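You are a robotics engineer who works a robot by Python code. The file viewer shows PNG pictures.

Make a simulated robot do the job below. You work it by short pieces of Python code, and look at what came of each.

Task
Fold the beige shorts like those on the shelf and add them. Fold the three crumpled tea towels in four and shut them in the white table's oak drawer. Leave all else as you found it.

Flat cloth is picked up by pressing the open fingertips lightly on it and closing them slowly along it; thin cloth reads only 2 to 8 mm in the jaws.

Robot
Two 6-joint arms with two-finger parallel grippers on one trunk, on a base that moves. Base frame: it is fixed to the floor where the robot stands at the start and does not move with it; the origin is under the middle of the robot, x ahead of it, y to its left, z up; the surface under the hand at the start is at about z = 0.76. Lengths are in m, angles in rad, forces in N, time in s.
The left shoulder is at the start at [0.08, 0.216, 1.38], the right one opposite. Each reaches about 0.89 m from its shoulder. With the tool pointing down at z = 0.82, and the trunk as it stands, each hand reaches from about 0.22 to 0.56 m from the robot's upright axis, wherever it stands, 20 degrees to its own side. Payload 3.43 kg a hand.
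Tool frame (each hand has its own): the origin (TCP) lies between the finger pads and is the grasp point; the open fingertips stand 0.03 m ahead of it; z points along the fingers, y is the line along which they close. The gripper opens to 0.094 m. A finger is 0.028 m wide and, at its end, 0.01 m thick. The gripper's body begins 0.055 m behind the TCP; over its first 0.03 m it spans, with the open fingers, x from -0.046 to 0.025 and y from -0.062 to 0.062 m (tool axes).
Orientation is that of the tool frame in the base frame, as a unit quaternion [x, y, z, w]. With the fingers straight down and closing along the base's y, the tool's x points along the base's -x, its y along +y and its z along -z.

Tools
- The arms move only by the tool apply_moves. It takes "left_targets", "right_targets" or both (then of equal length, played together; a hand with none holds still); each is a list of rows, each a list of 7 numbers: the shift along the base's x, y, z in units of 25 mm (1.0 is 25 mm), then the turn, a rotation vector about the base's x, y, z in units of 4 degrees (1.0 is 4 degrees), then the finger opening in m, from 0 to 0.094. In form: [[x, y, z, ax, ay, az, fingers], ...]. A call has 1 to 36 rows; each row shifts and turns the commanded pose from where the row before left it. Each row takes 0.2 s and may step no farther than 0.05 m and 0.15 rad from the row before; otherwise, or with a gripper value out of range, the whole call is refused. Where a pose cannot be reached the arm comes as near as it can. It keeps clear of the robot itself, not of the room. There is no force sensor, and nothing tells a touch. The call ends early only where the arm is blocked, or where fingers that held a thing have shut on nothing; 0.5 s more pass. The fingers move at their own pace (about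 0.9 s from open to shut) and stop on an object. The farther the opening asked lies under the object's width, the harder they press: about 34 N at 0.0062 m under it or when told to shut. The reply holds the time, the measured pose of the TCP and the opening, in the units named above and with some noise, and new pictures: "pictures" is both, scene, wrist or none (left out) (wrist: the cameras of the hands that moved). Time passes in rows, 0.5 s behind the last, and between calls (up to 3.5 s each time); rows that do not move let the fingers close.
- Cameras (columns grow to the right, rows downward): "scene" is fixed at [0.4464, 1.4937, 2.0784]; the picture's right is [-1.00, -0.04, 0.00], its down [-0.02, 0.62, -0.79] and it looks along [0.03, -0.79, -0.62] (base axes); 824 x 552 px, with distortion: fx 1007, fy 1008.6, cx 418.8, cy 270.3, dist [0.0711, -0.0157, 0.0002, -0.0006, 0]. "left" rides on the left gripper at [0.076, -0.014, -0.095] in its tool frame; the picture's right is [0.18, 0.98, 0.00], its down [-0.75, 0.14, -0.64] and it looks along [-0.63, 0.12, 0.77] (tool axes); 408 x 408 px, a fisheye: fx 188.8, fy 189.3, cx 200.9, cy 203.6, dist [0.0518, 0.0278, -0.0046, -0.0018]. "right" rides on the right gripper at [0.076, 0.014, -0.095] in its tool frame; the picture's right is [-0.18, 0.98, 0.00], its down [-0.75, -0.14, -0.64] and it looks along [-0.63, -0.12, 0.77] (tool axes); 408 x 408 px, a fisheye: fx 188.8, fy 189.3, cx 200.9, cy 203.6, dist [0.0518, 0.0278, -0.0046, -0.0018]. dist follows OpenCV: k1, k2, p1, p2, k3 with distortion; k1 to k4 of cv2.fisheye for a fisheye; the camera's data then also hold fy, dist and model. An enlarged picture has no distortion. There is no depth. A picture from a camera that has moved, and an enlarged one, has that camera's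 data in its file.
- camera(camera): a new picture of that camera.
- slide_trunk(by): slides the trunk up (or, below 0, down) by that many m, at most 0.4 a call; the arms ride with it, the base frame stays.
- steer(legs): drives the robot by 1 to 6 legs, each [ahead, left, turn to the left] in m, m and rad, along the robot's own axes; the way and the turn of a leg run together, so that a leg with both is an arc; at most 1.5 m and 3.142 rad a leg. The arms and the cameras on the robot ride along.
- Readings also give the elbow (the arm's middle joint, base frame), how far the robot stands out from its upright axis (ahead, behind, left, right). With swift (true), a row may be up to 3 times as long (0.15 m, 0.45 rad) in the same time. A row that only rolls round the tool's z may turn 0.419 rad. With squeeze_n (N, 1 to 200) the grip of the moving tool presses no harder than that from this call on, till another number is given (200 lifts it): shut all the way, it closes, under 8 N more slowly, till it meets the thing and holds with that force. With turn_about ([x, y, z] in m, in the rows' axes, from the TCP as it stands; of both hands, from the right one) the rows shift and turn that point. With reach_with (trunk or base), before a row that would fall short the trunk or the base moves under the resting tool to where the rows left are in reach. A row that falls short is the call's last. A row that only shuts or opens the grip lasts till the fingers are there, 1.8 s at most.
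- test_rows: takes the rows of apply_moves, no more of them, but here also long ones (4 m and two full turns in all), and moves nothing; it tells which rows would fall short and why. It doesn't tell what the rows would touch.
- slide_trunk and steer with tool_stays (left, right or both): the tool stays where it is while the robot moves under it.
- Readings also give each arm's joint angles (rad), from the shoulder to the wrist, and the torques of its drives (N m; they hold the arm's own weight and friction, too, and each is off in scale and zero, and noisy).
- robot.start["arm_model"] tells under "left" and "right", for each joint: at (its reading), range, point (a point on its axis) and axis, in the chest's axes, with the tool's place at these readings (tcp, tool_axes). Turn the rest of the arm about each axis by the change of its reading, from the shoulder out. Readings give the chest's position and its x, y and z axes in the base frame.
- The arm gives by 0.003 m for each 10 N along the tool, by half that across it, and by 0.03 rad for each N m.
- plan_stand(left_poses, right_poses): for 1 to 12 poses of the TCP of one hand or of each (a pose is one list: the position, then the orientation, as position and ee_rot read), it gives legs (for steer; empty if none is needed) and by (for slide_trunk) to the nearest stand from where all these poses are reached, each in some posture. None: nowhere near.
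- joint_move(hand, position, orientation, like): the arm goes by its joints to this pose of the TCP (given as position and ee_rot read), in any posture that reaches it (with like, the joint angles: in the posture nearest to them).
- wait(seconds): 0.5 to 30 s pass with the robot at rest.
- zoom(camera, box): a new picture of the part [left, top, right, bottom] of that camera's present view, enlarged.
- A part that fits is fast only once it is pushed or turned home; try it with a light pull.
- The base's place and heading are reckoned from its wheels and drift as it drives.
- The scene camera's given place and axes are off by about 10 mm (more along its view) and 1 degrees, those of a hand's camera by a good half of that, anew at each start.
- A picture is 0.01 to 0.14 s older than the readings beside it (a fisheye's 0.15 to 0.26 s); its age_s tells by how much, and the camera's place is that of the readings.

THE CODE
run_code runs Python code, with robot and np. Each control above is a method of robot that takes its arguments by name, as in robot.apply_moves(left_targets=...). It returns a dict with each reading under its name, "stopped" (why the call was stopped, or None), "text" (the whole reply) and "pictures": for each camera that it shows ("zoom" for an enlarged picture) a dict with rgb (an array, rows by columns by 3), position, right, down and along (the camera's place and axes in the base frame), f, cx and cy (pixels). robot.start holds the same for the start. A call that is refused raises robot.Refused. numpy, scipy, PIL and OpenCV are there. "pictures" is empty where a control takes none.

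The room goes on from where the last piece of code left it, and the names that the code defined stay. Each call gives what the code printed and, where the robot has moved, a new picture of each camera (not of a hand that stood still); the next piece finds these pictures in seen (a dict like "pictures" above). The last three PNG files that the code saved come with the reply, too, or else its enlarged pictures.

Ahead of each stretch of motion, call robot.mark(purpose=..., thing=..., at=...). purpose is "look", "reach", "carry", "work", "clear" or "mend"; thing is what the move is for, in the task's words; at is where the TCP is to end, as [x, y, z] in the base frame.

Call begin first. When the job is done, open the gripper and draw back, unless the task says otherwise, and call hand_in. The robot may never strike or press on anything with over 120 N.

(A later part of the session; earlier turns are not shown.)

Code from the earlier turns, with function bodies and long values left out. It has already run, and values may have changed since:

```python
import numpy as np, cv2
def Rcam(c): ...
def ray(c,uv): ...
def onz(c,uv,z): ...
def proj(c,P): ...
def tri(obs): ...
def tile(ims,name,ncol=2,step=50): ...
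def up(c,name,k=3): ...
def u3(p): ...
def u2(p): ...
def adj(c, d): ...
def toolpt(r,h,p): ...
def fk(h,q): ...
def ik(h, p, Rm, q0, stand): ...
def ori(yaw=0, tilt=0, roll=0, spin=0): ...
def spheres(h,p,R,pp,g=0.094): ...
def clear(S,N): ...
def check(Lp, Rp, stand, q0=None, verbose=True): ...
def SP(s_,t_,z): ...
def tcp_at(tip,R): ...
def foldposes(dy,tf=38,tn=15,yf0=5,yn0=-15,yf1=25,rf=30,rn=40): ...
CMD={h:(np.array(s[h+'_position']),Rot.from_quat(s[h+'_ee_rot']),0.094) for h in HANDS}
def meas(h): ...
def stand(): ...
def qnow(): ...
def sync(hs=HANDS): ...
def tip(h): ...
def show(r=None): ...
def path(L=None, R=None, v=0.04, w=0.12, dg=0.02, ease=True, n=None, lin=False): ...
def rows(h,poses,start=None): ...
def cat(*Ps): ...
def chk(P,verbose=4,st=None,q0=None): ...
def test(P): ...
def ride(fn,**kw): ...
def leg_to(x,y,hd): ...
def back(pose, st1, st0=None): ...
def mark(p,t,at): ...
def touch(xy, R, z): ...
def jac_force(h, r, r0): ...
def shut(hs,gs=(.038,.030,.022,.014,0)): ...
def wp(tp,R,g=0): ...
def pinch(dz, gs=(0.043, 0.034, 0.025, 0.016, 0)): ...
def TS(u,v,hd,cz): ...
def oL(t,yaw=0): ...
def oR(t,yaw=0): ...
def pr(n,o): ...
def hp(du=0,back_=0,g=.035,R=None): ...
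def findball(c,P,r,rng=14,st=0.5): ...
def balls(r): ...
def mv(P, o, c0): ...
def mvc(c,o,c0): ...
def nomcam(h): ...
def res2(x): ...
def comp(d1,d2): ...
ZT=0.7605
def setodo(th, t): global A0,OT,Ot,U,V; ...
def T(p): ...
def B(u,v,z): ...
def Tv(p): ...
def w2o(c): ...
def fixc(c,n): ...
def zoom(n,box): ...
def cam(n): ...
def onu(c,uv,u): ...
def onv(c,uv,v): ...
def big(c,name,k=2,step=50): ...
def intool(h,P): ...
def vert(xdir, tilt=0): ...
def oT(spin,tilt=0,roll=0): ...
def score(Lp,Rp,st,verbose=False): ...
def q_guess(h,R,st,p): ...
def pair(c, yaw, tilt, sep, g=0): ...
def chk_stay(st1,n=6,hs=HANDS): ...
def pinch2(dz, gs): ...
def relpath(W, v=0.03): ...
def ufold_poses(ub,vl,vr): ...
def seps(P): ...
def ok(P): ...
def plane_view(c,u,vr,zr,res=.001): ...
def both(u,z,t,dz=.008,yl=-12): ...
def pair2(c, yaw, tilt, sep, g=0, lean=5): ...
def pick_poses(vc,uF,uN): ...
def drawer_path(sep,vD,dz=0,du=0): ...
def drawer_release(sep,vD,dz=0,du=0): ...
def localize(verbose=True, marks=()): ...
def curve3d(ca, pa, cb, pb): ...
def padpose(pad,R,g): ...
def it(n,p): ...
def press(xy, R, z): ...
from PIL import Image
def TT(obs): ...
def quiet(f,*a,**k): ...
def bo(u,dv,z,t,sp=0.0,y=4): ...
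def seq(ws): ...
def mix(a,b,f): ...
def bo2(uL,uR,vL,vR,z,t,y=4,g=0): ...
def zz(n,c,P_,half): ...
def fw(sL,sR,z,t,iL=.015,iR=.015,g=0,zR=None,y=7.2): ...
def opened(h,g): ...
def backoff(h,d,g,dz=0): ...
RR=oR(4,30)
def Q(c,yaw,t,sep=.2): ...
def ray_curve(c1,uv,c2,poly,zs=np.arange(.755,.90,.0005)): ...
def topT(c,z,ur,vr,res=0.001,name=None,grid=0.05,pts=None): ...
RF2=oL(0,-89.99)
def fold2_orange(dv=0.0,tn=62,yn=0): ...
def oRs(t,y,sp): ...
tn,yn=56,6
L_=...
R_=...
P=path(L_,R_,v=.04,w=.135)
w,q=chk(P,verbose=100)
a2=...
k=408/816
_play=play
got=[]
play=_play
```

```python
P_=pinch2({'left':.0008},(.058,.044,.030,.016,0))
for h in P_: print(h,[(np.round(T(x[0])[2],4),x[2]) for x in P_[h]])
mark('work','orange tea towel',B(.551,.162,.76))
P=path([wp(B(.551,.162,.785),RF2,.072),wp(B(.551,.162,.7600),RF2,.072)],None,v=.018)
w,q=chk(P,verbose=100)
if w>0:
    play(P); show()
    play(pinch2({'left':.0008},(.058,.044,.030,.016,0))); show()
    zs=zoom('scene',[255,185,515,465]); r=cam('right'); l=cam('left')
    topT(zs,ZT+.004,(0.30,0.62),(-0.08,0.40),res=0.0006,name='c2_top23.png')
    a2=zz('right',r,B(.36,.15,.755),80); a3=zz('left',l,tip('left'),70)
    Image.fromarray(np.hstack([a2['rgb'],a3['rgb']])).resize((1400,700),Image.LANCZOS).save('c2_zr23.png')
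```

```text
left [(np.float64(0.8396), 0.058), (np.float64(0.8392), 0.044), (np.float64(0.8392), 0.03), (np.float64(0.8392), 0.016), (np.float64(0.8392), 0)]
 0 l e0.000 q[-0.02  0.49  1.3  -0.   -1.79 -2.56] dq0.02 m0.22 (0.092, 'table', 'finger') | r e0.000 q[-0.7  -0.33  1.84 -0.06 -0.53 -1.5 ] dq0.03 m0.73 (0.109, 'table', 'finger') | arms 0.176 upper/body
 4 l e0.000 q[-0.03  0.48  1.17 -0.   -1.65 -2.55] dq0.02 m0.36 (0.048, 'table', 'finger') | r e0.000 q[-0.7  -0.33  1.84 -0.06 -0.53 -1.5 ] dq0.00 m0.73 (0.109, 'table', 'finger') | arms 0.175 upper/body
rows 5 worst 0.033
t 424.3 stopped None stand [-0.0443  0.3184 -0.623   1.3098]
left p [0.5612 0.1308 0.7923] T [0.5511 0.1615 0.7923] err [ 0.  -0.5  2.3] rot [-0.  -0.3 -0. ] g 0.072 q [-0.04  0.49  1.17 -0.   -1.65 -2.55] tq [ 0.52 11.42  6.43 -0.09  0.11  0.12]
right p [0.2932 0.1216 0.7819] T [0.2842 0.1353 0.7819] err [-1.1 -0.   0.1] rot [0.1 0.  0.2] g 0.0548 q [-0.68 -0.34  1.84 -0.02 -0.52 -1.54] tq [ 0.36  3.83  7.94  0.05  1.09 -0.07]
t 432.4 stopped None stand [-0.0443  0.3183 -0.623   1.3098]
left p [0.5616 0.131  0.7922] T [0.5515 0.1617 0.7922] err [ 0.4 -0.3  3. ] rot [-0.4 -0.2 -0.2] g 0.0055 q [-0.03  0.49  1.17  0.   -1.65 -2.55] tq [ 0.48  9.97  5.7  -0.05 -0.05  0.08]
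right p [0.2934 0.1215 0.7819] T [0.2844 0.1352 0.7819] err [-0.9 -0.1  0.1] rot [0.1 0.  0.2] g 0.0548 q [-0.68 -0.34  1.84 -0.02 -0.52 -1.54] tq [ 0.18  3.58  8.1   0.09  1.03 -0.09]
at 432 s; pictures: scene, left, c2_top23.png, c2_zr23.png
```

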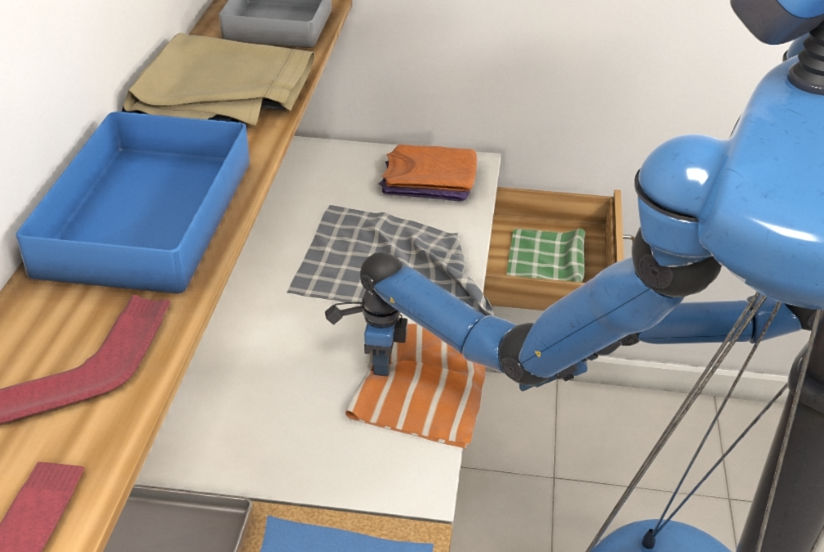

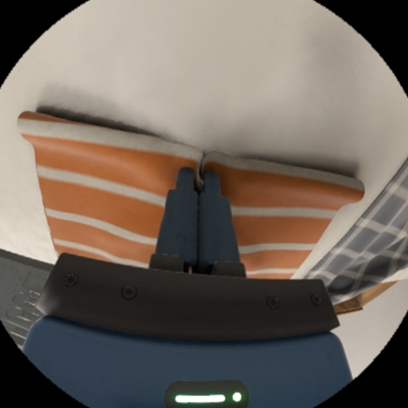

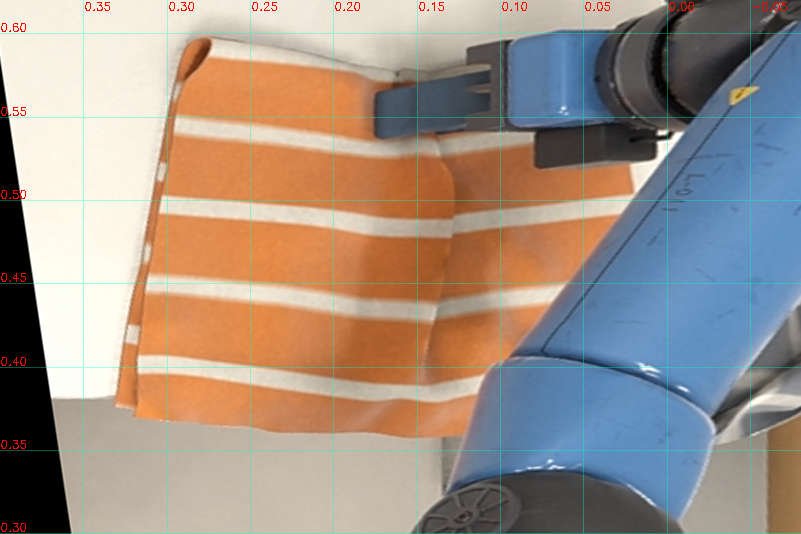

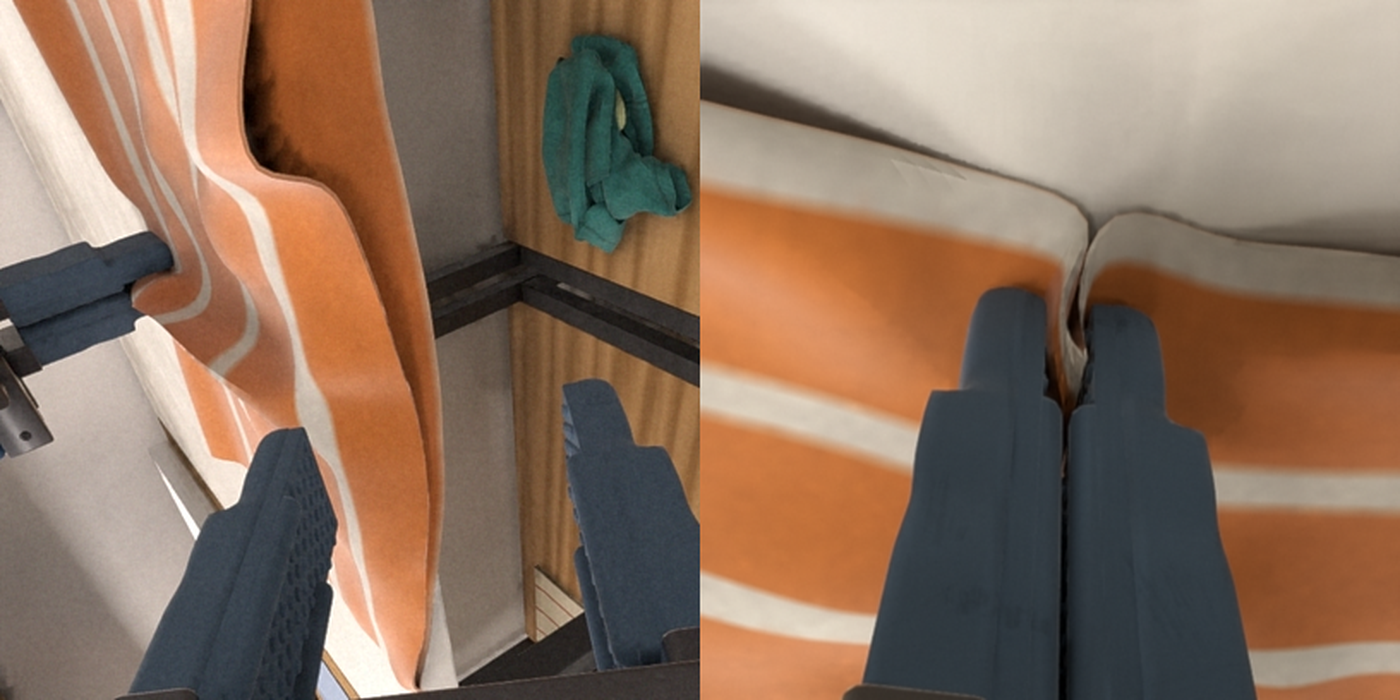

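```python
tn,yn=63,8
RN3=oR(tn,yn)
P=path([wp(B(.565,.162,.770),RF2,0)],[wp(B(.335,.139,.758),RN3,.052)],v=.008,w=.05)
w,q=chk(P,verbose=100)
if w>0 and ok(P):
    play(P); show()
    zs=zoom('scene',[255,185,515,465]); r=cam('right')
    topT(zs,ZT+.004,(0.30,0.62),(-0.08,0.40),res=0.0006,name='c2_top24.png')
    a2=zz('right',r,B(.36,.15,.755),80)
    Image.fromarray(a2['rgb']).resize((816,816),Image.LANCZOS).save('c2_zr24.png')
```

```text
0 l e0.000 q[-0.03  0.49  1.16 -0.   -1.65 -2.56] dq0.01 m0.36 (0.048, 'table', 'finger') | r e0.000 q[-0.7  -0.33  1.82 -0.05 -0.5  -1.51] dq0.03 m0.75 (0.107, 'table', 'finger') | arms 0.177 upper/body
 4 l e0.000 q[-0.01  0.52  1.13 -0.   -1.66 -2.57] dq0.00 m0.35 (0.058, 'table', 'finger') | r e0.000 q[-0.66 -0.29  1.7   0.11 -0.31 -1.69] dq0.03 m0.87 (0.088, 'table', 'finger') | arms 0.189 upper/body
rows 5 worst 0.048
t 433.9 stopped None stand [-0.0443  0.3183 -0.623   1.3097]
left p [0.5754 0.1302 0.7997] T [0.5653 0.1618 0.7997] err [ 0.3 -0.2 -0.3] rot [-0.2  0.  -0.2] g 0.005 q [-0.02  0.52  1.13  0.   -1.65 -2.57] tq [ 1.4  13.42  8.19 -0.22  0.2   0.06]
right p [0.3173 0.12   0.7708] T [0.3084 0.1353 0.7708] err [-0.2 -0.  -0.8] rot [ 0.1 -0.2  0.2] g 0.0519 q [-0.65 -0.29  1.7   0.17 -0.31 -1.75] tq [ 0.09  3.9   8.58  0.16  1.15 -0.11]
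at 434 s; pictures: scene, right, left, c2_top24.png, c2_zr24.png
```

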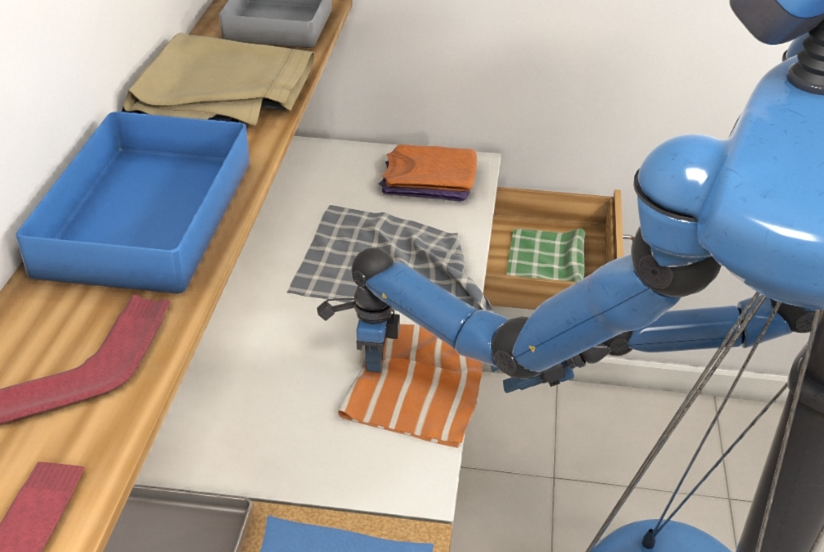

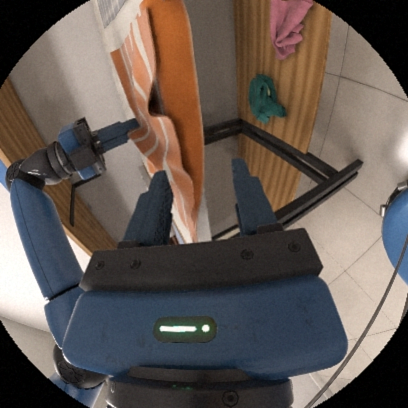

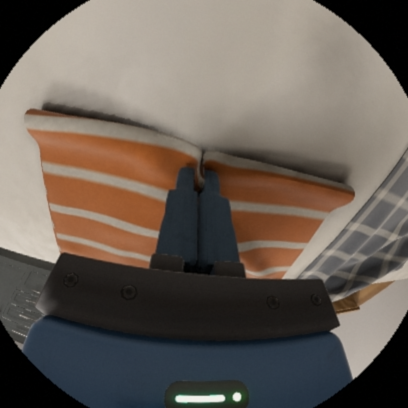

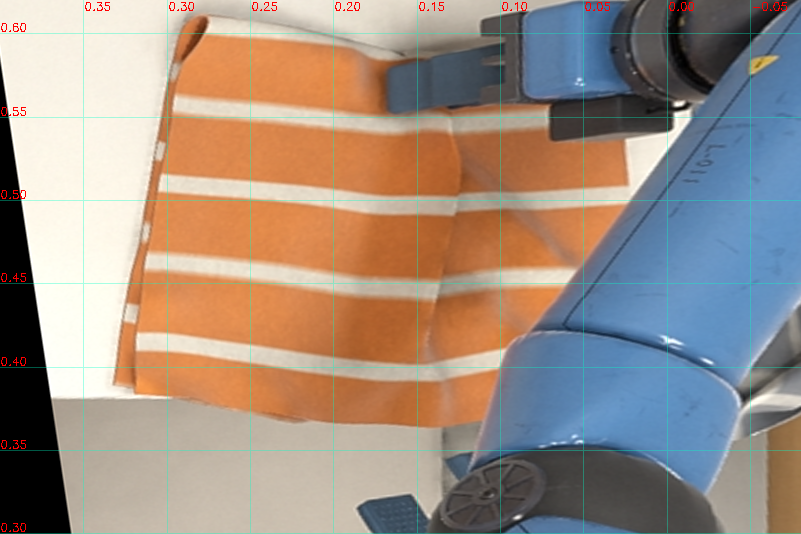

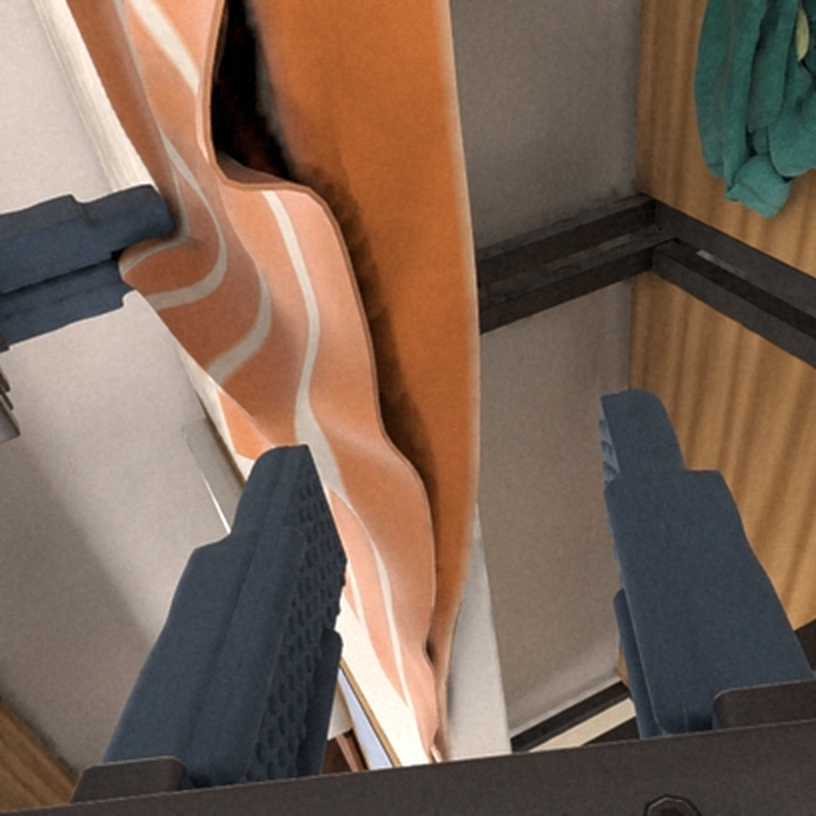

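```python
for px in [(325,200),(360,290),(382,420),(425,490),(437,600)]:
    print('top',px,np.round(T(np.ravel(onu(a2,(px[0]*k,px[1]*k),.364))),4))
for px in [(462,150),(476,280),(481,400),(476,510),(462,600)]:
    print('low',px,np.round(T(np.ravel(onu(a2,(px[0]*k,px[1]*k),.368))),4))
for px in [(476,510),(500,650),(512,745)]:
    print('table lower edge',px,np.round(T(np.ravel(onu(a2,(px[0]*k,px[1]*k),.382))),4))
for px in [(445,680),(448,750)]:
    print('table upper edge',px,np.round(T(np.ravel(onu(a2,(px[0]*k,px[1]*k),.382))),4))
```

```text
top (325, 200) [0.364 0.095 0.763]
top (360, 290) [0.364  0.1127 0.7603]
top (382, 420) [0.364  0.1423 0.7618]
top (425, 490) [0.364  0.1655 0.7552]
top (437, 600) [0.364  0.2032 0.758 ]
low (462, 150) [0.368  0.0953 0.7333]
low (476, 280) [0.368  0.1211 0.7335]
low (481, 400) [0.368  0.1501 0.7357]
low (476, 510) [0.368 0.182 0.741]
low (462, 600) [0.368  0.212  0.7494]
table lower edge (476, 510) [0.382  0.195  0.7352]
table lower edge (500, 650) [0.382  0.2598 0.7338]
table lower edge (512, 745) [0.382  0.3192 0.7343]
table upper edge (445, 680) [0.382  0.2613 0.7555]
table upper edge (448, 750) [0.382  0.3011 0.7603]
at 434 s; pictures: none, as the robot has not moved
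```

```python
mark('work','orange tea towel',B(.385,.144,.773))
vN=.144
R_=[wp(B(.365,vN-.002,.7505),RN3,.064),wp(B(.3925,vN+.002,.7515),RN3,.064)]
P=path(None,R_,v=.016)
R2=[wp(B(*[.3872,vN+.001,.7555]),RN3,.054),wp(B(.382,vN,.7596),RN3,.044),wp(B(.379,vN,.7627),RN3,.034),wp(B(.3765,vN,.7665),RN3,.024),wp(B(.379,vN,.773),RN3,.018),wp(B(.386,vN,.777),RN3,.014),wp(B(.385,vN,.7735),RN3,.014),wp(B(.385,vN,.7735),RN3,0)]
P['right']=list(P['right'])+R2
w,q=chk(P,verbose=100)
if w>0 and ok(P):
    play(P); show()
    r=cam('right'); a2=zz('right',r,tip('right'),45)
    Image.fromarray(a2['rgb']).resize((816,816),Image.LANCZOS).save('c2_zr25.png')
```

```text
0 l e0.000 q[-0.01  0.52  1.13 -0.   -1.66 -2.57] dq0.01 m0.35 (0.058, 'table', 'finger') | r e0.000 q[-0.66 -0.27  1.68  0.11 -0.31 -1.69] dq0.06 m0.88 (0.083, 'table', 'finger') | arms 0.189 fore/body
13 l e0.000 q[-0.01  0.52  1.13 -0.   -1.66 -2.57] dq0.00 m0.35 (0.058, 'table', 'finger') | r e0.000 q[-0.66 -0.16  1.64  0.09 -0.38 -1.67] dq0.00 m0.93 (0.051, 'table', 'finger') | arms 0.156 fore/body
rows 14 worst 0.05
t 437.6 stopped None stand [-0.0443  0.3183 -0.623   1.3097]
left p [0.5753 0.1302 0.7995] T [0.5652 0.1618 0.7995] err [ 0.2 -0.2 -0.5] rot [-0.2  0.  -0.2] g 0.0036 q [-0.02  0.52  1.13  0.   -1.65 -2.57] tq [ 0.65 13.07  8.25 -0.09  0.01  0.09]
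right p [0.3671 0.1215 0.786 ] T [0.358  0.1399 0.786 ] err [-0.6 -0.3 -1.1] rot [ 0.2 -0.2  0.1] g 0.0027 q [-0.65 -0.17  1.64  0.14 -0.37 -1.72] tq [ 0.    6.84  8.17  0.12  1.08 -0.09]
at 438 s; pictures: scene, right, c2_zr25.png
```

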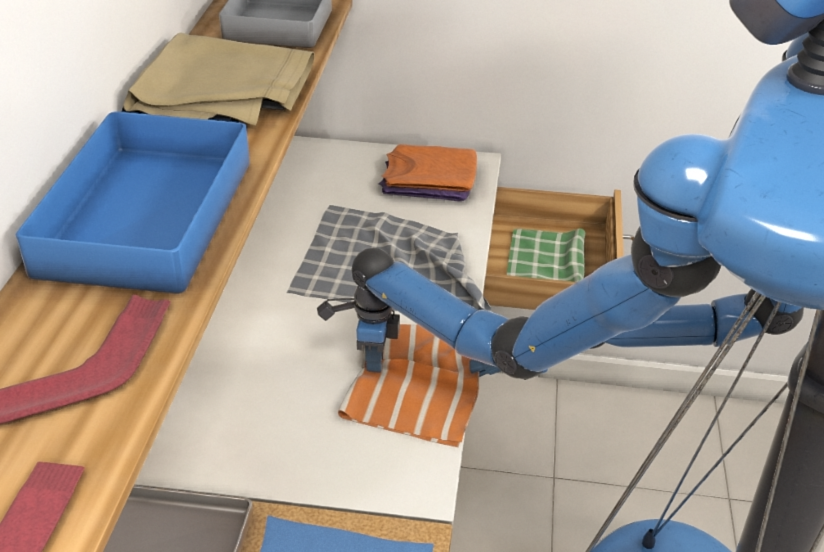

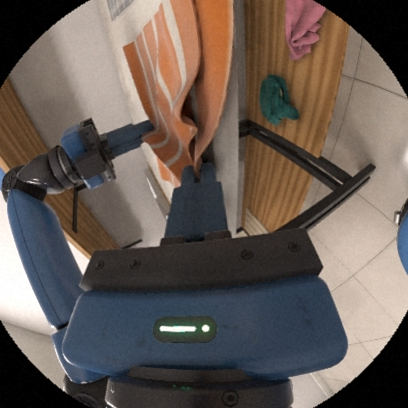

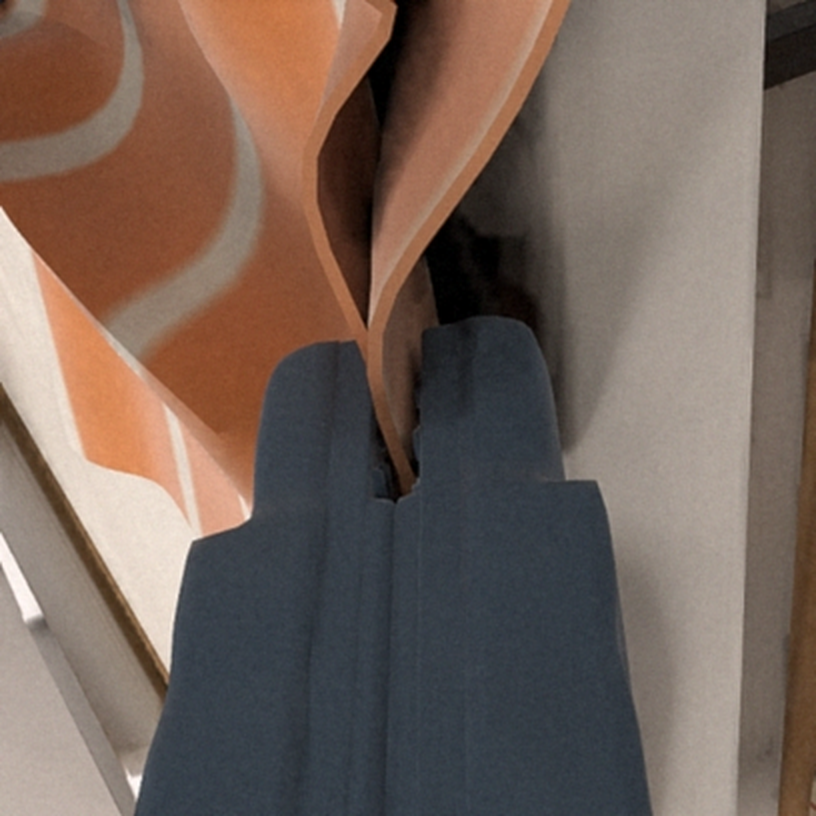

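```python
mark('work','orange tea towel',B(.47,.09,.89))
def f2(uL,vL,zL,tL,uR,vR,zR,sp,tn=63,yn=8): return wp(B(uL,vL,zL),oL(tL,-89.99),0), wp(B(uR,vR,zR),oRs(tn,yn,sp),0)
ws=[f2(.563,.155,.805,0,.384,.138,.82,-84,61),f2(.560,.125,.858,0,.381,.108,.88,-68,59,6)]
L_,R_=seq(ws)
P=path(L_,R_,v=.022)
w,q=chk(P,verbose=100)
if w>0 and ok(P):
    play(P); show()
    r=cam('right'); l=cam('left')
    zs=zoom('scene',[325,280,515,440]); Image.fromarray(zs['rgb']).save('c2_zs26.png')
    a2=zz('right',r,tip('right'),110); a3=zz('left',l,tip('left'),90)
    Image.fromarray(np.hstack([a2['rgb'],a3['rgb']])).resize((1400,700),Image.LANCZOS).save('c2_zr26.png')
```

```text
0 l e0.000 q[-0.01  0.52  1.15 -0.   -1.68 -2.57] dq0.02 m0.33 (0.063, 'table', 'finger') | r e0.000 q[-0.66 -0.17  1.67  0.08 -0.42 -1.64] dq0.08 m0.89 (0.058, 'table', 'finger') | arms 0.151 fore/body
 6 l e0.000 q[-0.07  0.6   1.28 -0.   -1.88 -2.51] dq0.01 m0.13 (0.135, 'shelf', 'cam') | r e0.000 q[-0.57 -0.16  2.02  0.11 -0.83 -1.31] dq0.03 m0.54 (0.151, 'table', 'body') | arms 0.126 fore/body
rows 7 worst 0.019
t 439.5 stopped None stand [-0.0443  0.3183 -0.623   1.3097]
left p [0.5679 0.0935 0.8878] T [0.5601 0.1247 0.8878] err [ 0.1 -0.3 -0.2] rot [-0.2  0.  -0.2] g 0.0036 q [-0.08  0.6   1.27  0.   -1.87 -2.5 ] tq [ 0.3  14.45  8.72 -0.06 -0.02  0.1 ]
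right p [0.3613 0.0869 0.8954] T [0.3544 0.105  0.8954] err [-1.1 -0.2 -0.1] rot [ 0.  -0.1  0.3] g 0.0027 q [-0.55 -0.17  2.03  0.14 -0.83 -1.34] tq [-0.05  7.25  8.17  0.16  1.15 -0.1 ]
at 440 s; pictures: scene, right, left, c2_zs26.png, c2_zr26.png
```

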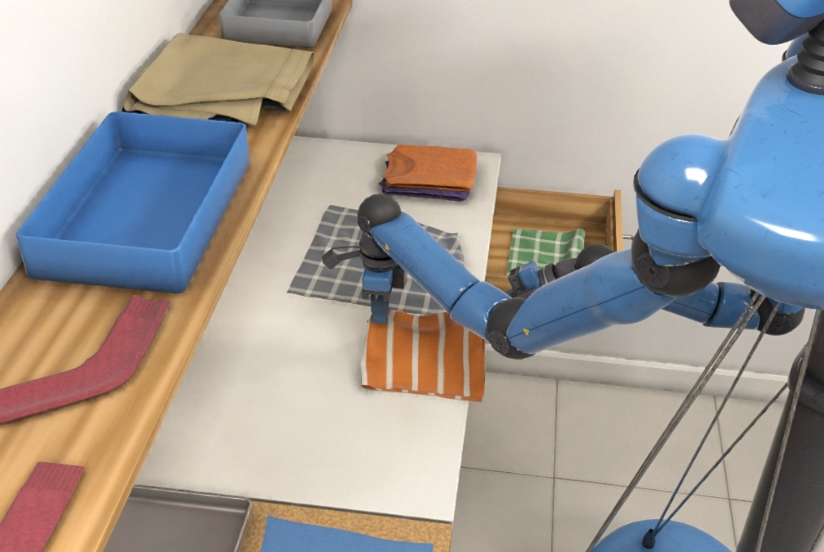

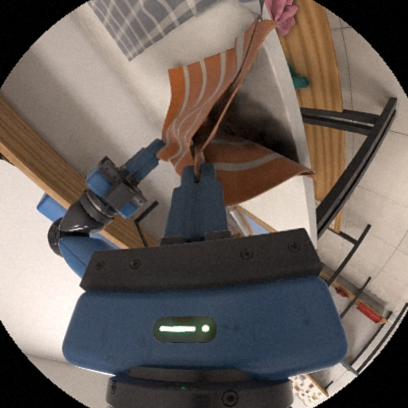

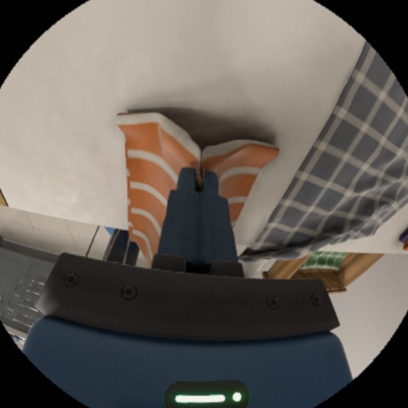

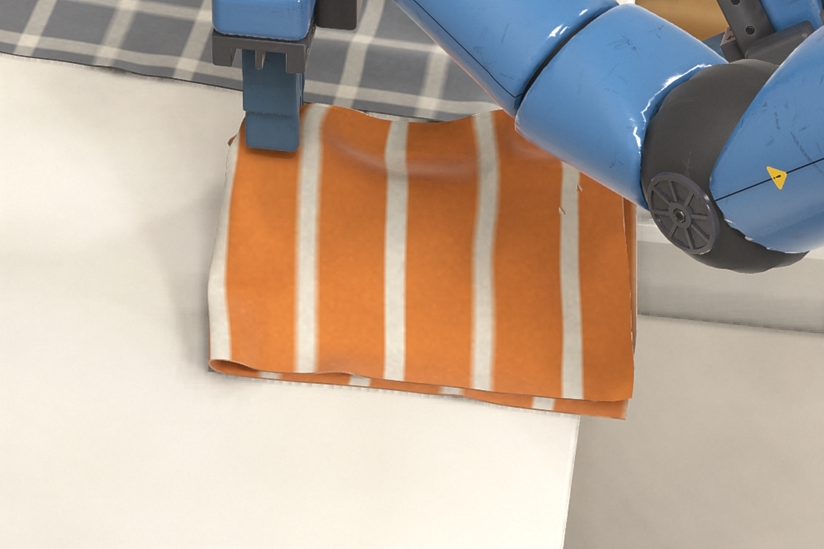

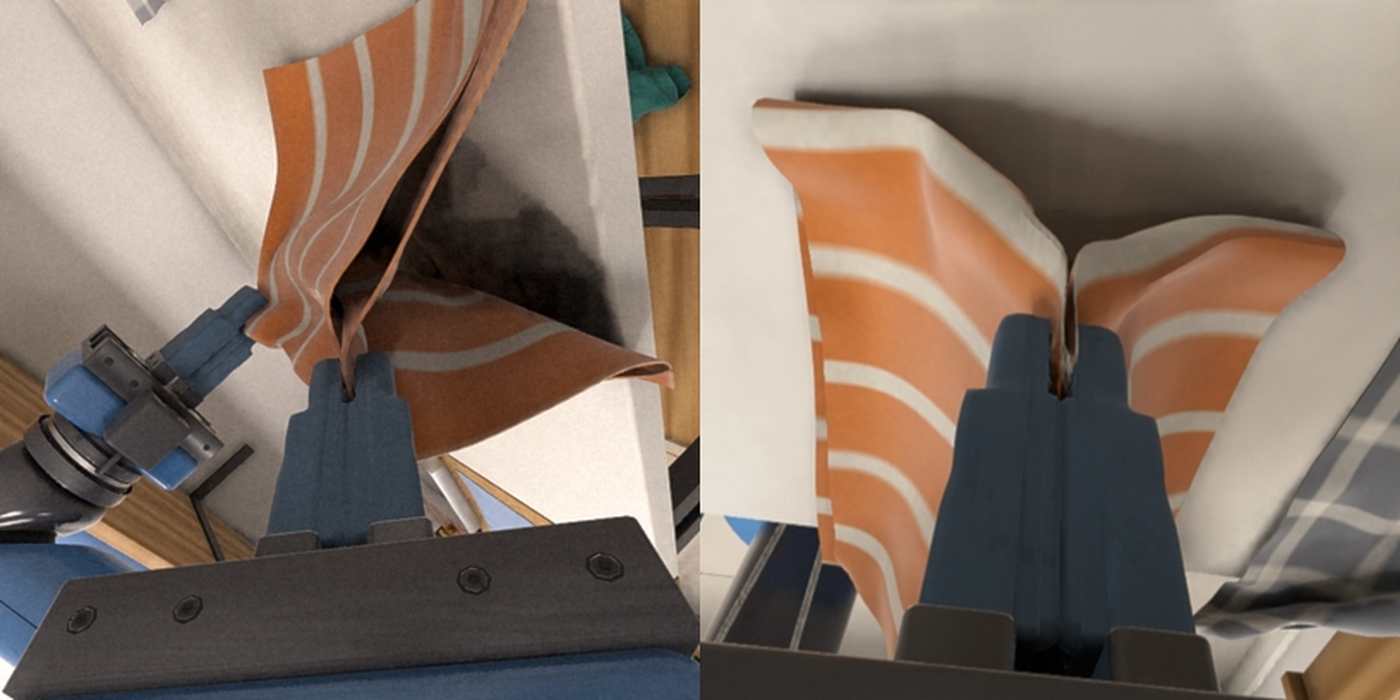

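```python
ws=[f2(.556,.085,.905,10,.377,.068,.928,-54,58,6),f2(.553,.058,.926,20,.374,.048,.95,-45,58,6)]
L_,R_=seq(ws)
P=path(L_,R_,v=.022)
w,q=chk(P,verbose=100)
if w>0 and ok(P):
    play(P); show()
    r=cam('right'); l=cam('left')
    zs=zoom('scene',[325,260,515,420]); Image.fromarray(zs['rgb']).save('c2_zs27.png')
    a2=zz('right',r,tip('right'),130); a3=zz('left',l,tip('left'),90)
    Image.fromarray(np.hstack([a2['rgb'],a3['rgb']])).resize((1400,700),Image.LANCZOS).save('c2_zr27.png')
```

```text
0 l e0.000 q[-0.07  0.6   1.29  0.02 -1.88 -2.5 ] dq0.02 m0.12 (0.131, 'shelf', 'cam') | r e0.000 q[-0.55 -0.16  2.04  0.13 -0.86 -1.3 ] dq0.04 m0.52 (0.158, 'table', 'body') | arms 0.128 fore/body
 5 l e0.000 q[-0.06  0.61  1.44  0.29 -1.83 -2.41] dq0.04 m0.18 (0.106, 'shelf', 'cam') | r e0.000 q[-0.36 -0.1   2.2   0.28 -1.13 -1.08] dq0.03 m0.36 (0.201, 'grey', 'finger') | arms 0.160 body/finger
rows 6 worst 0.017
t 441.3 stopped None stand [-0.0443  0.3183 -0.623   1.3097]
left p [0.5575 0.0375 0.9534] T [0.5533 0.0682 0.9534] err [ 0.3 -0.1 -0.8] rot [-0.1 -0.1 -0.1] g 0.0036 q [-0.07  0.61  1.44  0.29 -1.82 -2.41] tq [ 0.96 14.16  8.93  0.22  0.55  0.03]
right p [0.3509 0.0271 0.9656] T [0.3478 0.0447 0.9656] err [-1.  -0.6 -0.3] rot [ 0.1 -0.  -0.1] g 0.0027 q [-0.35 -0.1   2.21  0.3  -1.13 -1.08] tq [-0.23  6.84  7.82  0.37  1.12 -0.06]
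at 443 s; pictures: scene, right, left, c2_zs27.png, c2_zr27.png
```

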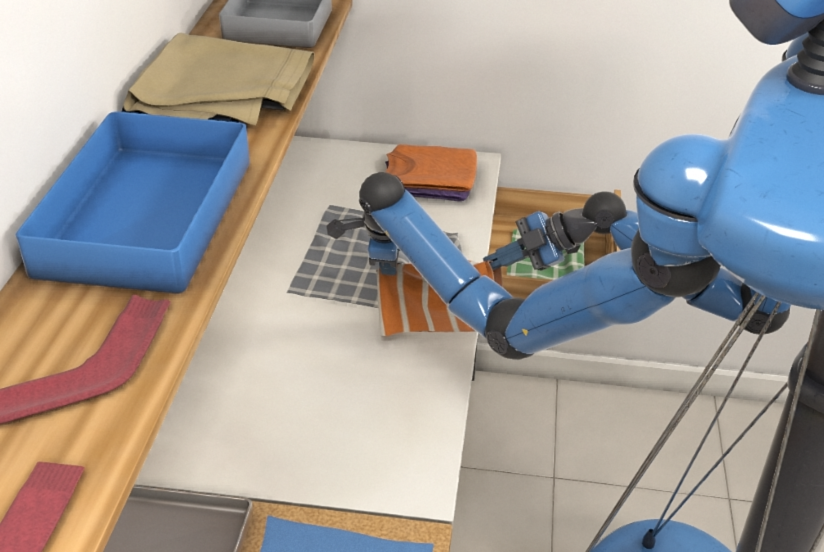

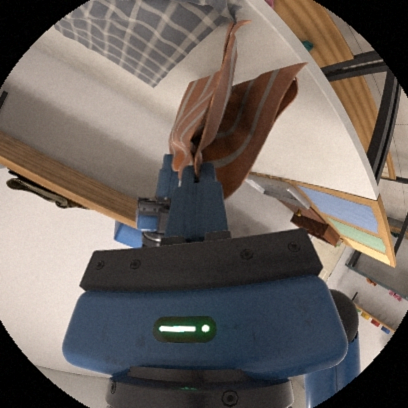

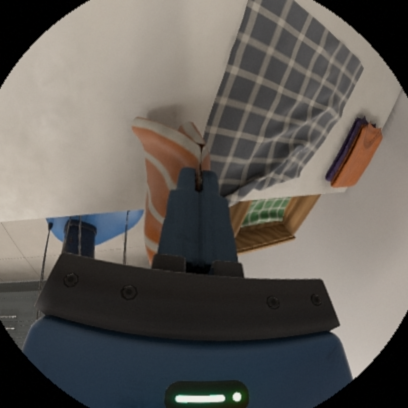

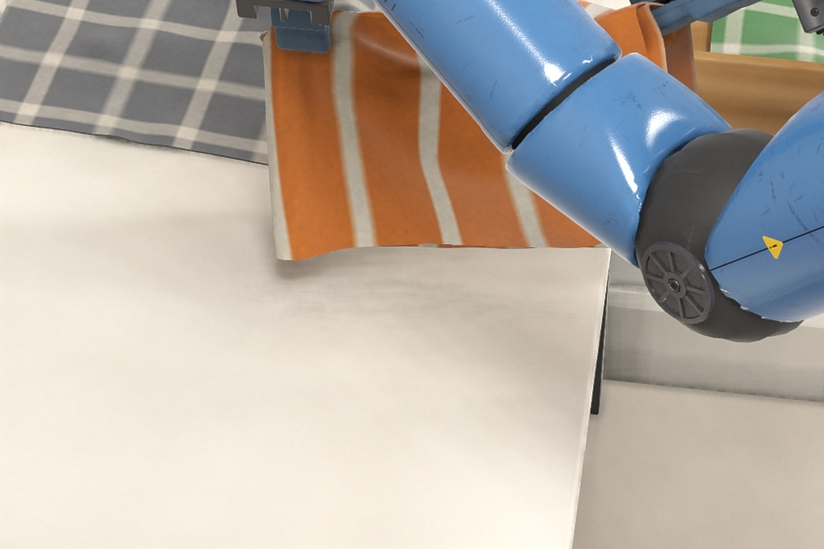

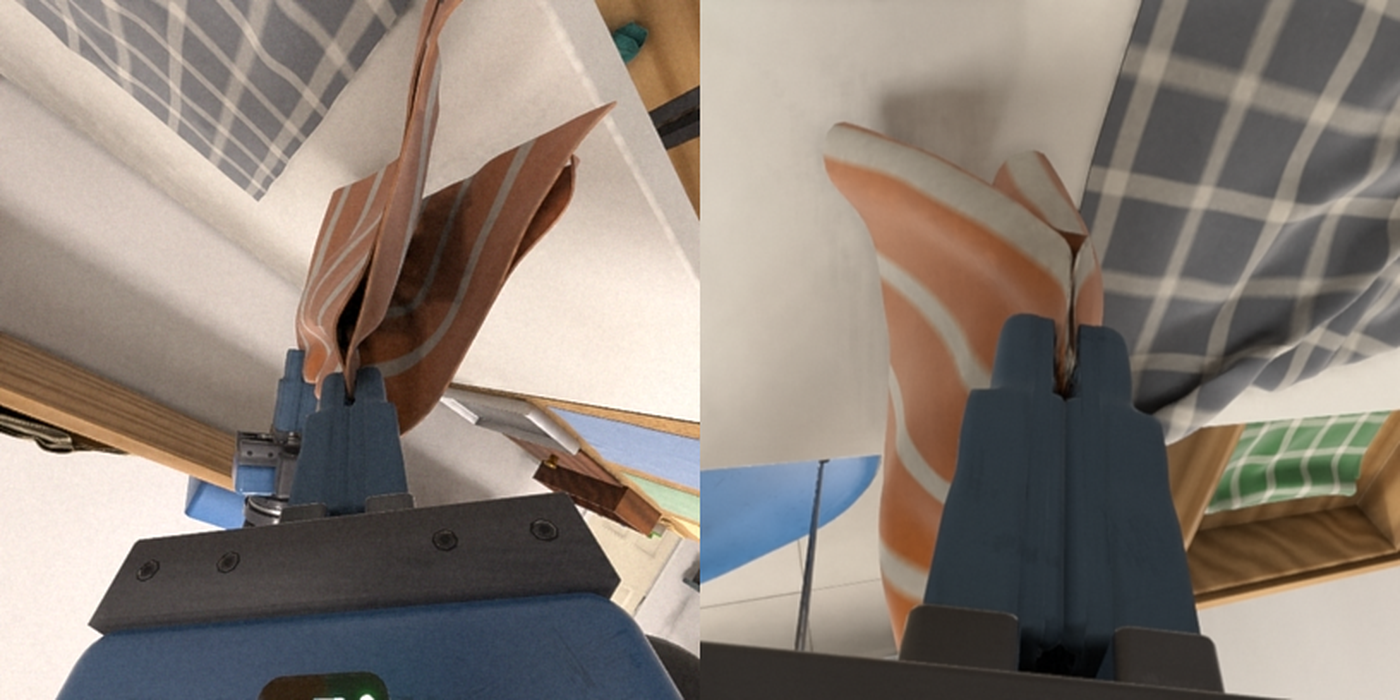

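```python
k=408/700
print('far-left',TT([(zs,(283,258)),(a3,(133*k,135*k))]))
print('far-right',TT([(a2,(335*k,188*k)),(a3,(322*k,155*k))]))
poly=[(480*k,170*k),(545*k,137*k),(613*k,103*k)]
for uv in [(440,245),(540,248),(600,247)]:
    print(uv,ray_curve(zs,uv,a2,poly))
for u in (.335,.345,.355): print(u,np.round(T(np.ravel(onu(a2,(613*k,103*k),u))),3), np.round(T(np.ravel(onu(r,(235,20),u))),3))
```

```text
far-left (array([0.5609, 0.0957, 0.7926]), array([0.001, 0.001]))
far-right (array([0.5599, 0.0197, 0.7843]), array([0.0053, 0.0053]))
(440, 245) (array([0.4761, 0.0594, 0.7825]), np.float64(32.4))
(540, 248) (array([0.419 , 0.0675, 0.795 ]), np.float64(0.6))
(600, 247) (array([0.3856, 0.0678, 0.8005]), np.float64(0.0))
0.335 [0.335 0.067 0.811] [ 0.335 -0.005  0.841]
0.345 [0.345 0.074 0.797] [ 0.345 -0.004  0.83 ]
0.355 [0.355 0.081 0.783] [ 0.355 -0.003  0.819]
at 443 s; pictures: none, as the robot has not moved
```

```python
ws=[f2(.553,.07,.912,52,.374,.072,.932,-55,58,6)]
L_,R_=seq(ws)
P=path(L_,R_,v=.02,w=.11)
w,q=chk(P,verbose=100)
ws2=[f2(.553,.12,.89,52,.374,.125,.905,-65,60,7),f2(.552,.17,.85,48,.373,.178,.86,-78,62,8),f2(.552,.204,.779,40,.372,.216,.781,-90,63,8)]
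L2,R2=seq(ws+ws2); Pall=path(L2,R2,v=.03,w=.12); w2,_=chk(Pall,verbose=3); print(ok(Pall))
if w>0 and ok(P):
    play(P); show()
    r=cam('right'); l=cam('left')
    zs=zoom('scene',[325,260,515,420]); Image.fromarray(zs['rgb']).save('c2_zs28.png')
    a2=zz('right',r,tip('right'),130); a3=zz('left',l,tip('left'),120)
    Image.fromarray(np.hstack([a2['rgb'],a3['rgb']])).resize((1400,700),Image.LANCZOS).save('c2_zr28.png')
```

```text
0 l e0.000 q[-0.05  0.59  1.46  0.33 -1.81 -2.42] dq0.04 m0.20 (0.108, 'shelf', 'cam') | r e0.000 q[-0.37 -0.1   2.2   0.28 -1.12 -1.08] dq0.02 m0.37 (0.201, 'grey', 'finger') | arms 0.160 body/finger
 6 l e0.000 q[ 0.14  0.37  1.54  0.81 -1.47 -2.61] dq0.04 m0.39 (0.147, 'shelf', 'cam') | r e0.000 q[-0.44 -0.13  2.17  0.22 -1.05 -1.19] dq0.01 m0.40 (0.195, 'grey', 'finger') | arms 0.166 body/finger
rows 7 worst 0.03
 0 l e0.000 q[-0.05  0.59  1.46  0.33 -1.8  -2.42] dq0.04 m0.20 (0.107, 'shelf', 'cam') | r e0.000 q[-0.36 -0.1   2.2   0.28 -1.13 -1.09] dq0.01 m0.36 (0.201, 'grey', 'finger') | arms 0.160 body/finger
 3 l e0.000 q[ 0.06  0.45  1.54  0.62 -1.59 -2.5 ] dq0.11 m0.41 (0.127, 'shelf', 'cam') | r e0.000 q[-0.4  -0.11  2.19  0.25 -1.09 -1.16] dq0.02 m0.38 (0.198, 'grey', 'finger') | arms 0.164 body/finger
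 6 l e0.000 q[ 0.2   0.33  1.56  0.83 -1.5  -2.67] dq0.05 m0.33 (0.143, 'table', 'body') | r e0.000 q[-0.55 -0.16  2.13  0.14 -0.94 -1.22] dq0.09 m0.43 (0.186, 'table', 'body') | arms 0.166 body/finger
 9 l e0.000 q[ 0.32  0.27  1.55  0.81 -1.55 -2.8 ] dq0.04 m0.20 (0.104, 'table', 'body') | r e0.000 q[-0.78 -0.19  1.96 -0.11 -0.7  -1.23] dq0.08 m0.60 (0.137, 'table', 'finger') | arms 0.157 upper/body
12 l e0.000 q[ 0.34  0.25  1.43  0.7  -1.52 -2.91] dq0.04 m0.10 (0.053, 'table', 'body') | r e0.000 q[-0.9  -0.16  1.7  -0.39 -0.48 -1.1 ] dq0.10 m0.86 (0.074, 'table', 'finger') | arms 0.153 upper/body
13 l e0.000 q[ 0.34  0.25  1.41  0.68 -1.5  -2.92] dq0.02 m0.08 (0.045, 'table', 'body') | r e0.000 q[-0.91 -0.16  1.66 -0.45 -0.45 -1.07] dq0.05 m0.91 (0.066, 'table', 'finger') | arms 0.157 fore/body
rows 14 worst 0.012
True
t 444.4 stopped None stand [-0.0443  0.3183 -0.623   1.3097]
left p [0.5591 0.0627 0.93  ] T [0.5533 0.0934 0.93  ] err [ 0.3 -0.2 -0.5] rot [-0.   0.  -0.2] g 0.0036 q [ 0.13  0.37  1.54  0.81 -1.47 -2.61] tq [ 0.1  12.2   9.02  0.52  0.53  0.11]
right p [0.3528 0.0514 0.9469] T [0.3481 0.0691 0.9469] err [-0.6 -0.3 -1. ] rot [ 0.1 -0.1 -0.2] g 0.0027 q [-0.43 -0.14  2.17  0.23 -1.05 -1.2 ] tq [ 0.68  7.67  7.75  0.41  1.17 -0.16]
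at 446 s; pictures: scene, right, left, c2_zs28.png, c2_zr28.png
```

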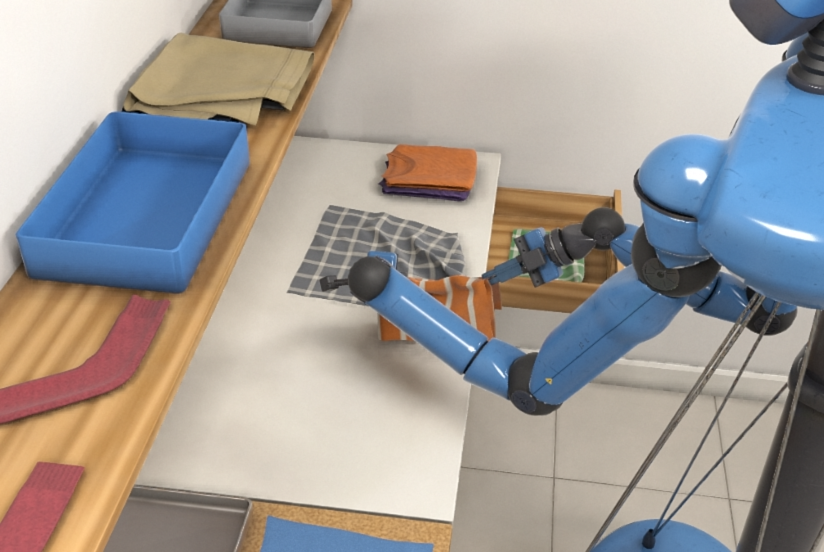

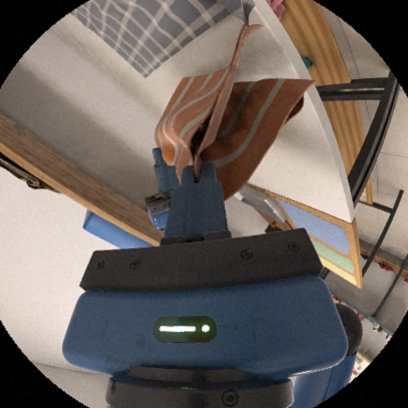

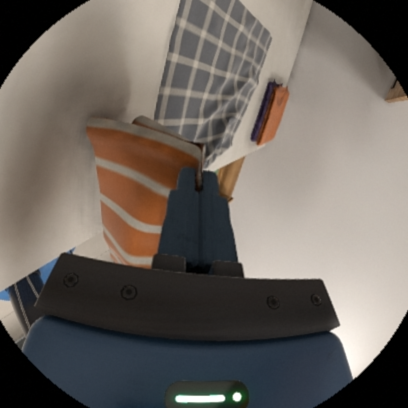

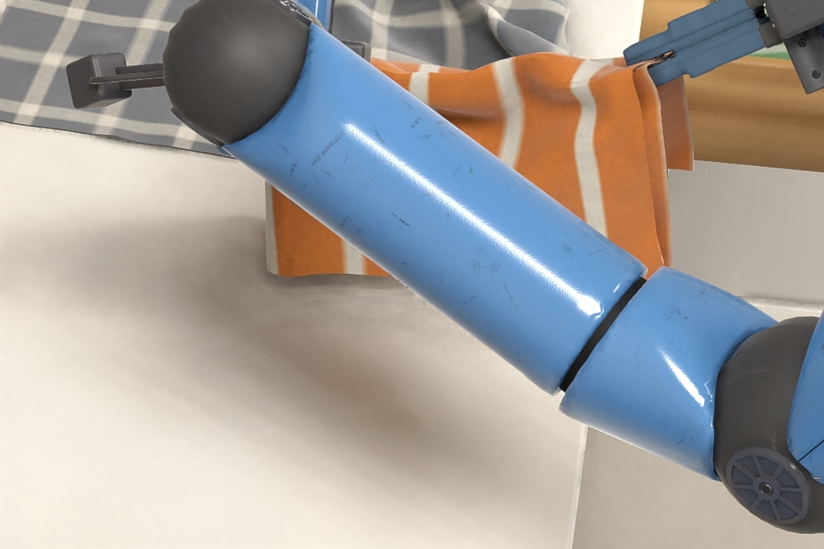

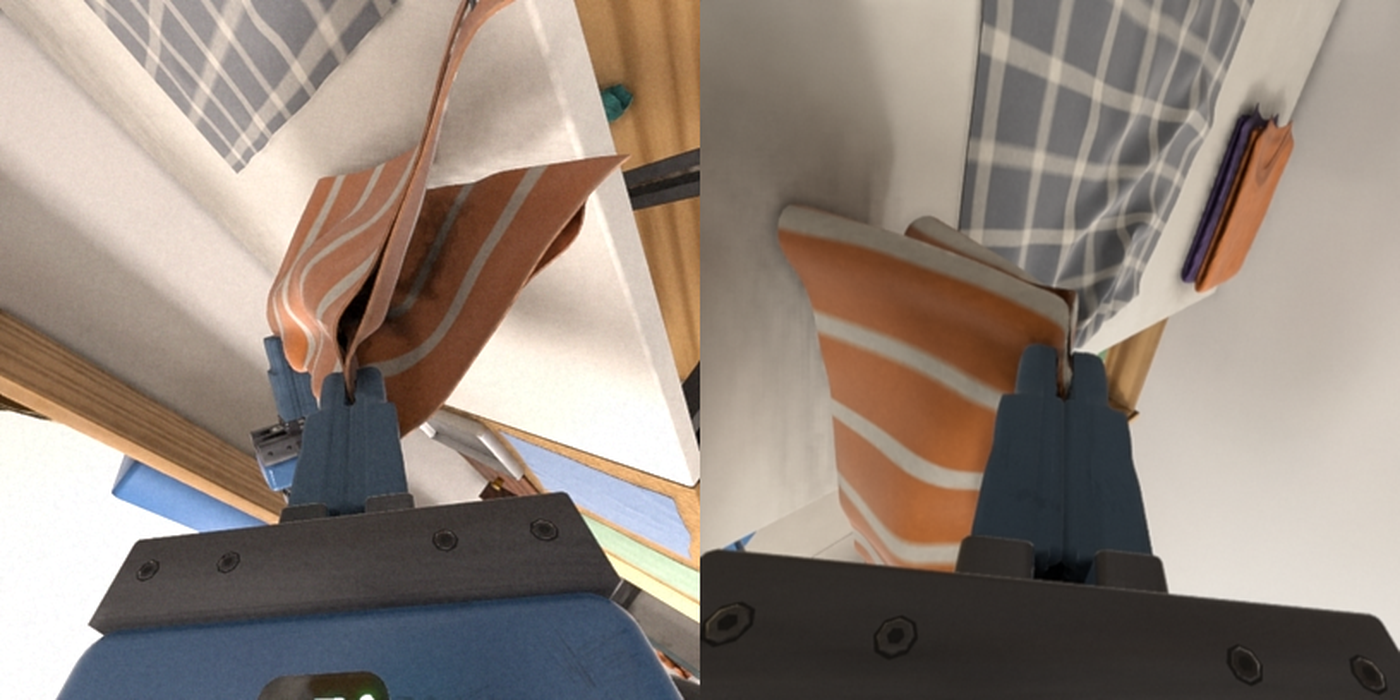

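```python
print('far-left',TT([(zs,(273,274)),(a3,(85*k,212*k))]))
print('far-right',TT([(a2,(318*k,178*k)),(a3,(215*k,222*k))]))
poly=[(430*k,188*k),(470*k,183*k),(530*k,167*k),(628*k,155*k)]
for uv in [(350,274),(385,276)]:
    print(uv,ray_curve(zs,uv,a2,poly))
for u in (.335,.345,.355): print(u,np.round(T(np.ravel(onu(a2,(628*k,155*k),u))),3))
print(T(tip('left')),T(tip('right')))
```

```text
far-left (array([0.568 , 0.0869, 0.7716]), array([0.001, 0.001]))
far-right (array([0.5646, 0.0229, 0.7801]), array([0.0061, 0.0061]))
(350, 274) (array([0.5264, 0.0654, 0.759 ]), np.float64(21.5))
(385, 276) (array([0.506 , 0.0679, 0.7625]), np.float64(13.8))
0.335 [0.335 0.086 0.793]
0.345 [0.345 0.094 0.778]
0.355 [0.355 0.103 0.763]
[0.5532 0.0698 0.9115] [0.3735 0.0717 0.931 ]
at 446 s; pictures: none, as the robot has not moved
```

```python
def f2(uL,vL,zL,tL,uR,vR,zR,sp,tn=63,yn=8,yl=-89.99): return wp(B(uL,vL,zL),oL(tL,yl),0), wp(B(uR,vR,zR),oRs(tn,yn,sp),0)
ws=[f2(.553,.085,.897,59,.374,.09,.914,-58,59,6),f2(.553,.125,.887,58,.374,.133,.898,-66,60,7)]
ws2=[f2(.552,.17,.864,52,.373,.18,.87,-76,62,8,-89),f2(.552,.205,.824,45,.372,.217,.827,-86,63,9,-88),f2(.552,.221,.779,40,.372,.233,.782,-90,63,9,-87)]
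L2,R2=seq(ws+ws2); Pall=path(L2,R2,v=.025,w=.12); w2,_=chk(Pall,verbose=100); print(ok(Pall))
mark('work','orange tea towel',B(.46,.227,.78))
L_,R_=seq(ws+ws2[:1]); P=path(L_,R_,v=.025,w=.12)
if w2>0 and ok(P):
    play(P); show()
    r=cam('right'); l=cam('left')
    a2=zz('right',r,tip('right'),130); a3=zz('left',l,tip('left'),120)
    Image.fromarray(np.hstack([a2['rgb'],a3['rgb']])).resize((1400,700),Image.LANCZOS).save('c2_zr29.png')
```

```text
0 l e0.000 q[ 0.16  0.35  1.52  0.86 -1.44 -2.66] dq0.05 m0.34 (0.144, 'table', 'body') | r e0.000 q[-0.46 -0.14  2.15  0.2  -1.01 -1.19] dq0.04 m0.41 (0.192, 'grey', 'finger') | arms 0.167 body/finger
10 l e0.000 q[ 0.38  0.22  1.45  0.68 -1.5  -2.9 ] dq0.02 m0.10 (0.045, 'table', 'body') | r e0.000 q[-0.95 -0.14  1.65 -0.48 -0.47 -1.02] dq0.04 m0.91 (0.067, 'table', 'finger') | arms 0.148 fore/body
rows 11 worst 0.016
True
t 447.4 stopped None stand [-0.0443  0.3183 -0.623   1.3097]
left p [0.5637 0.163  0.8818] T [0.5515 0.1938 0.8818] err [-0.   0.2 -0.7] rot [0.  0.  0.1] g 0.0036 q [ 0.33  0.25  1.57  0.87 -1.53 -2.8 ] tq [ 0.39 10.28  8.52  0.59  0.38  0.11]
right p [0.3572 0.1588 0.8833] T [0.3457 0.1765 0.8833] err [-1.   0.3 -0.8] rot [ 0.1 -0.1  0.1] g 0.0027 q [-0.78 -0.2   1.98 -0.11 -0.71 -1.2 ] tq [-0.17  6.79  8.68 -0.1   1.03 -0.08]
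at 448 s; pictures: scene, right, left, c2_zr29.png
```

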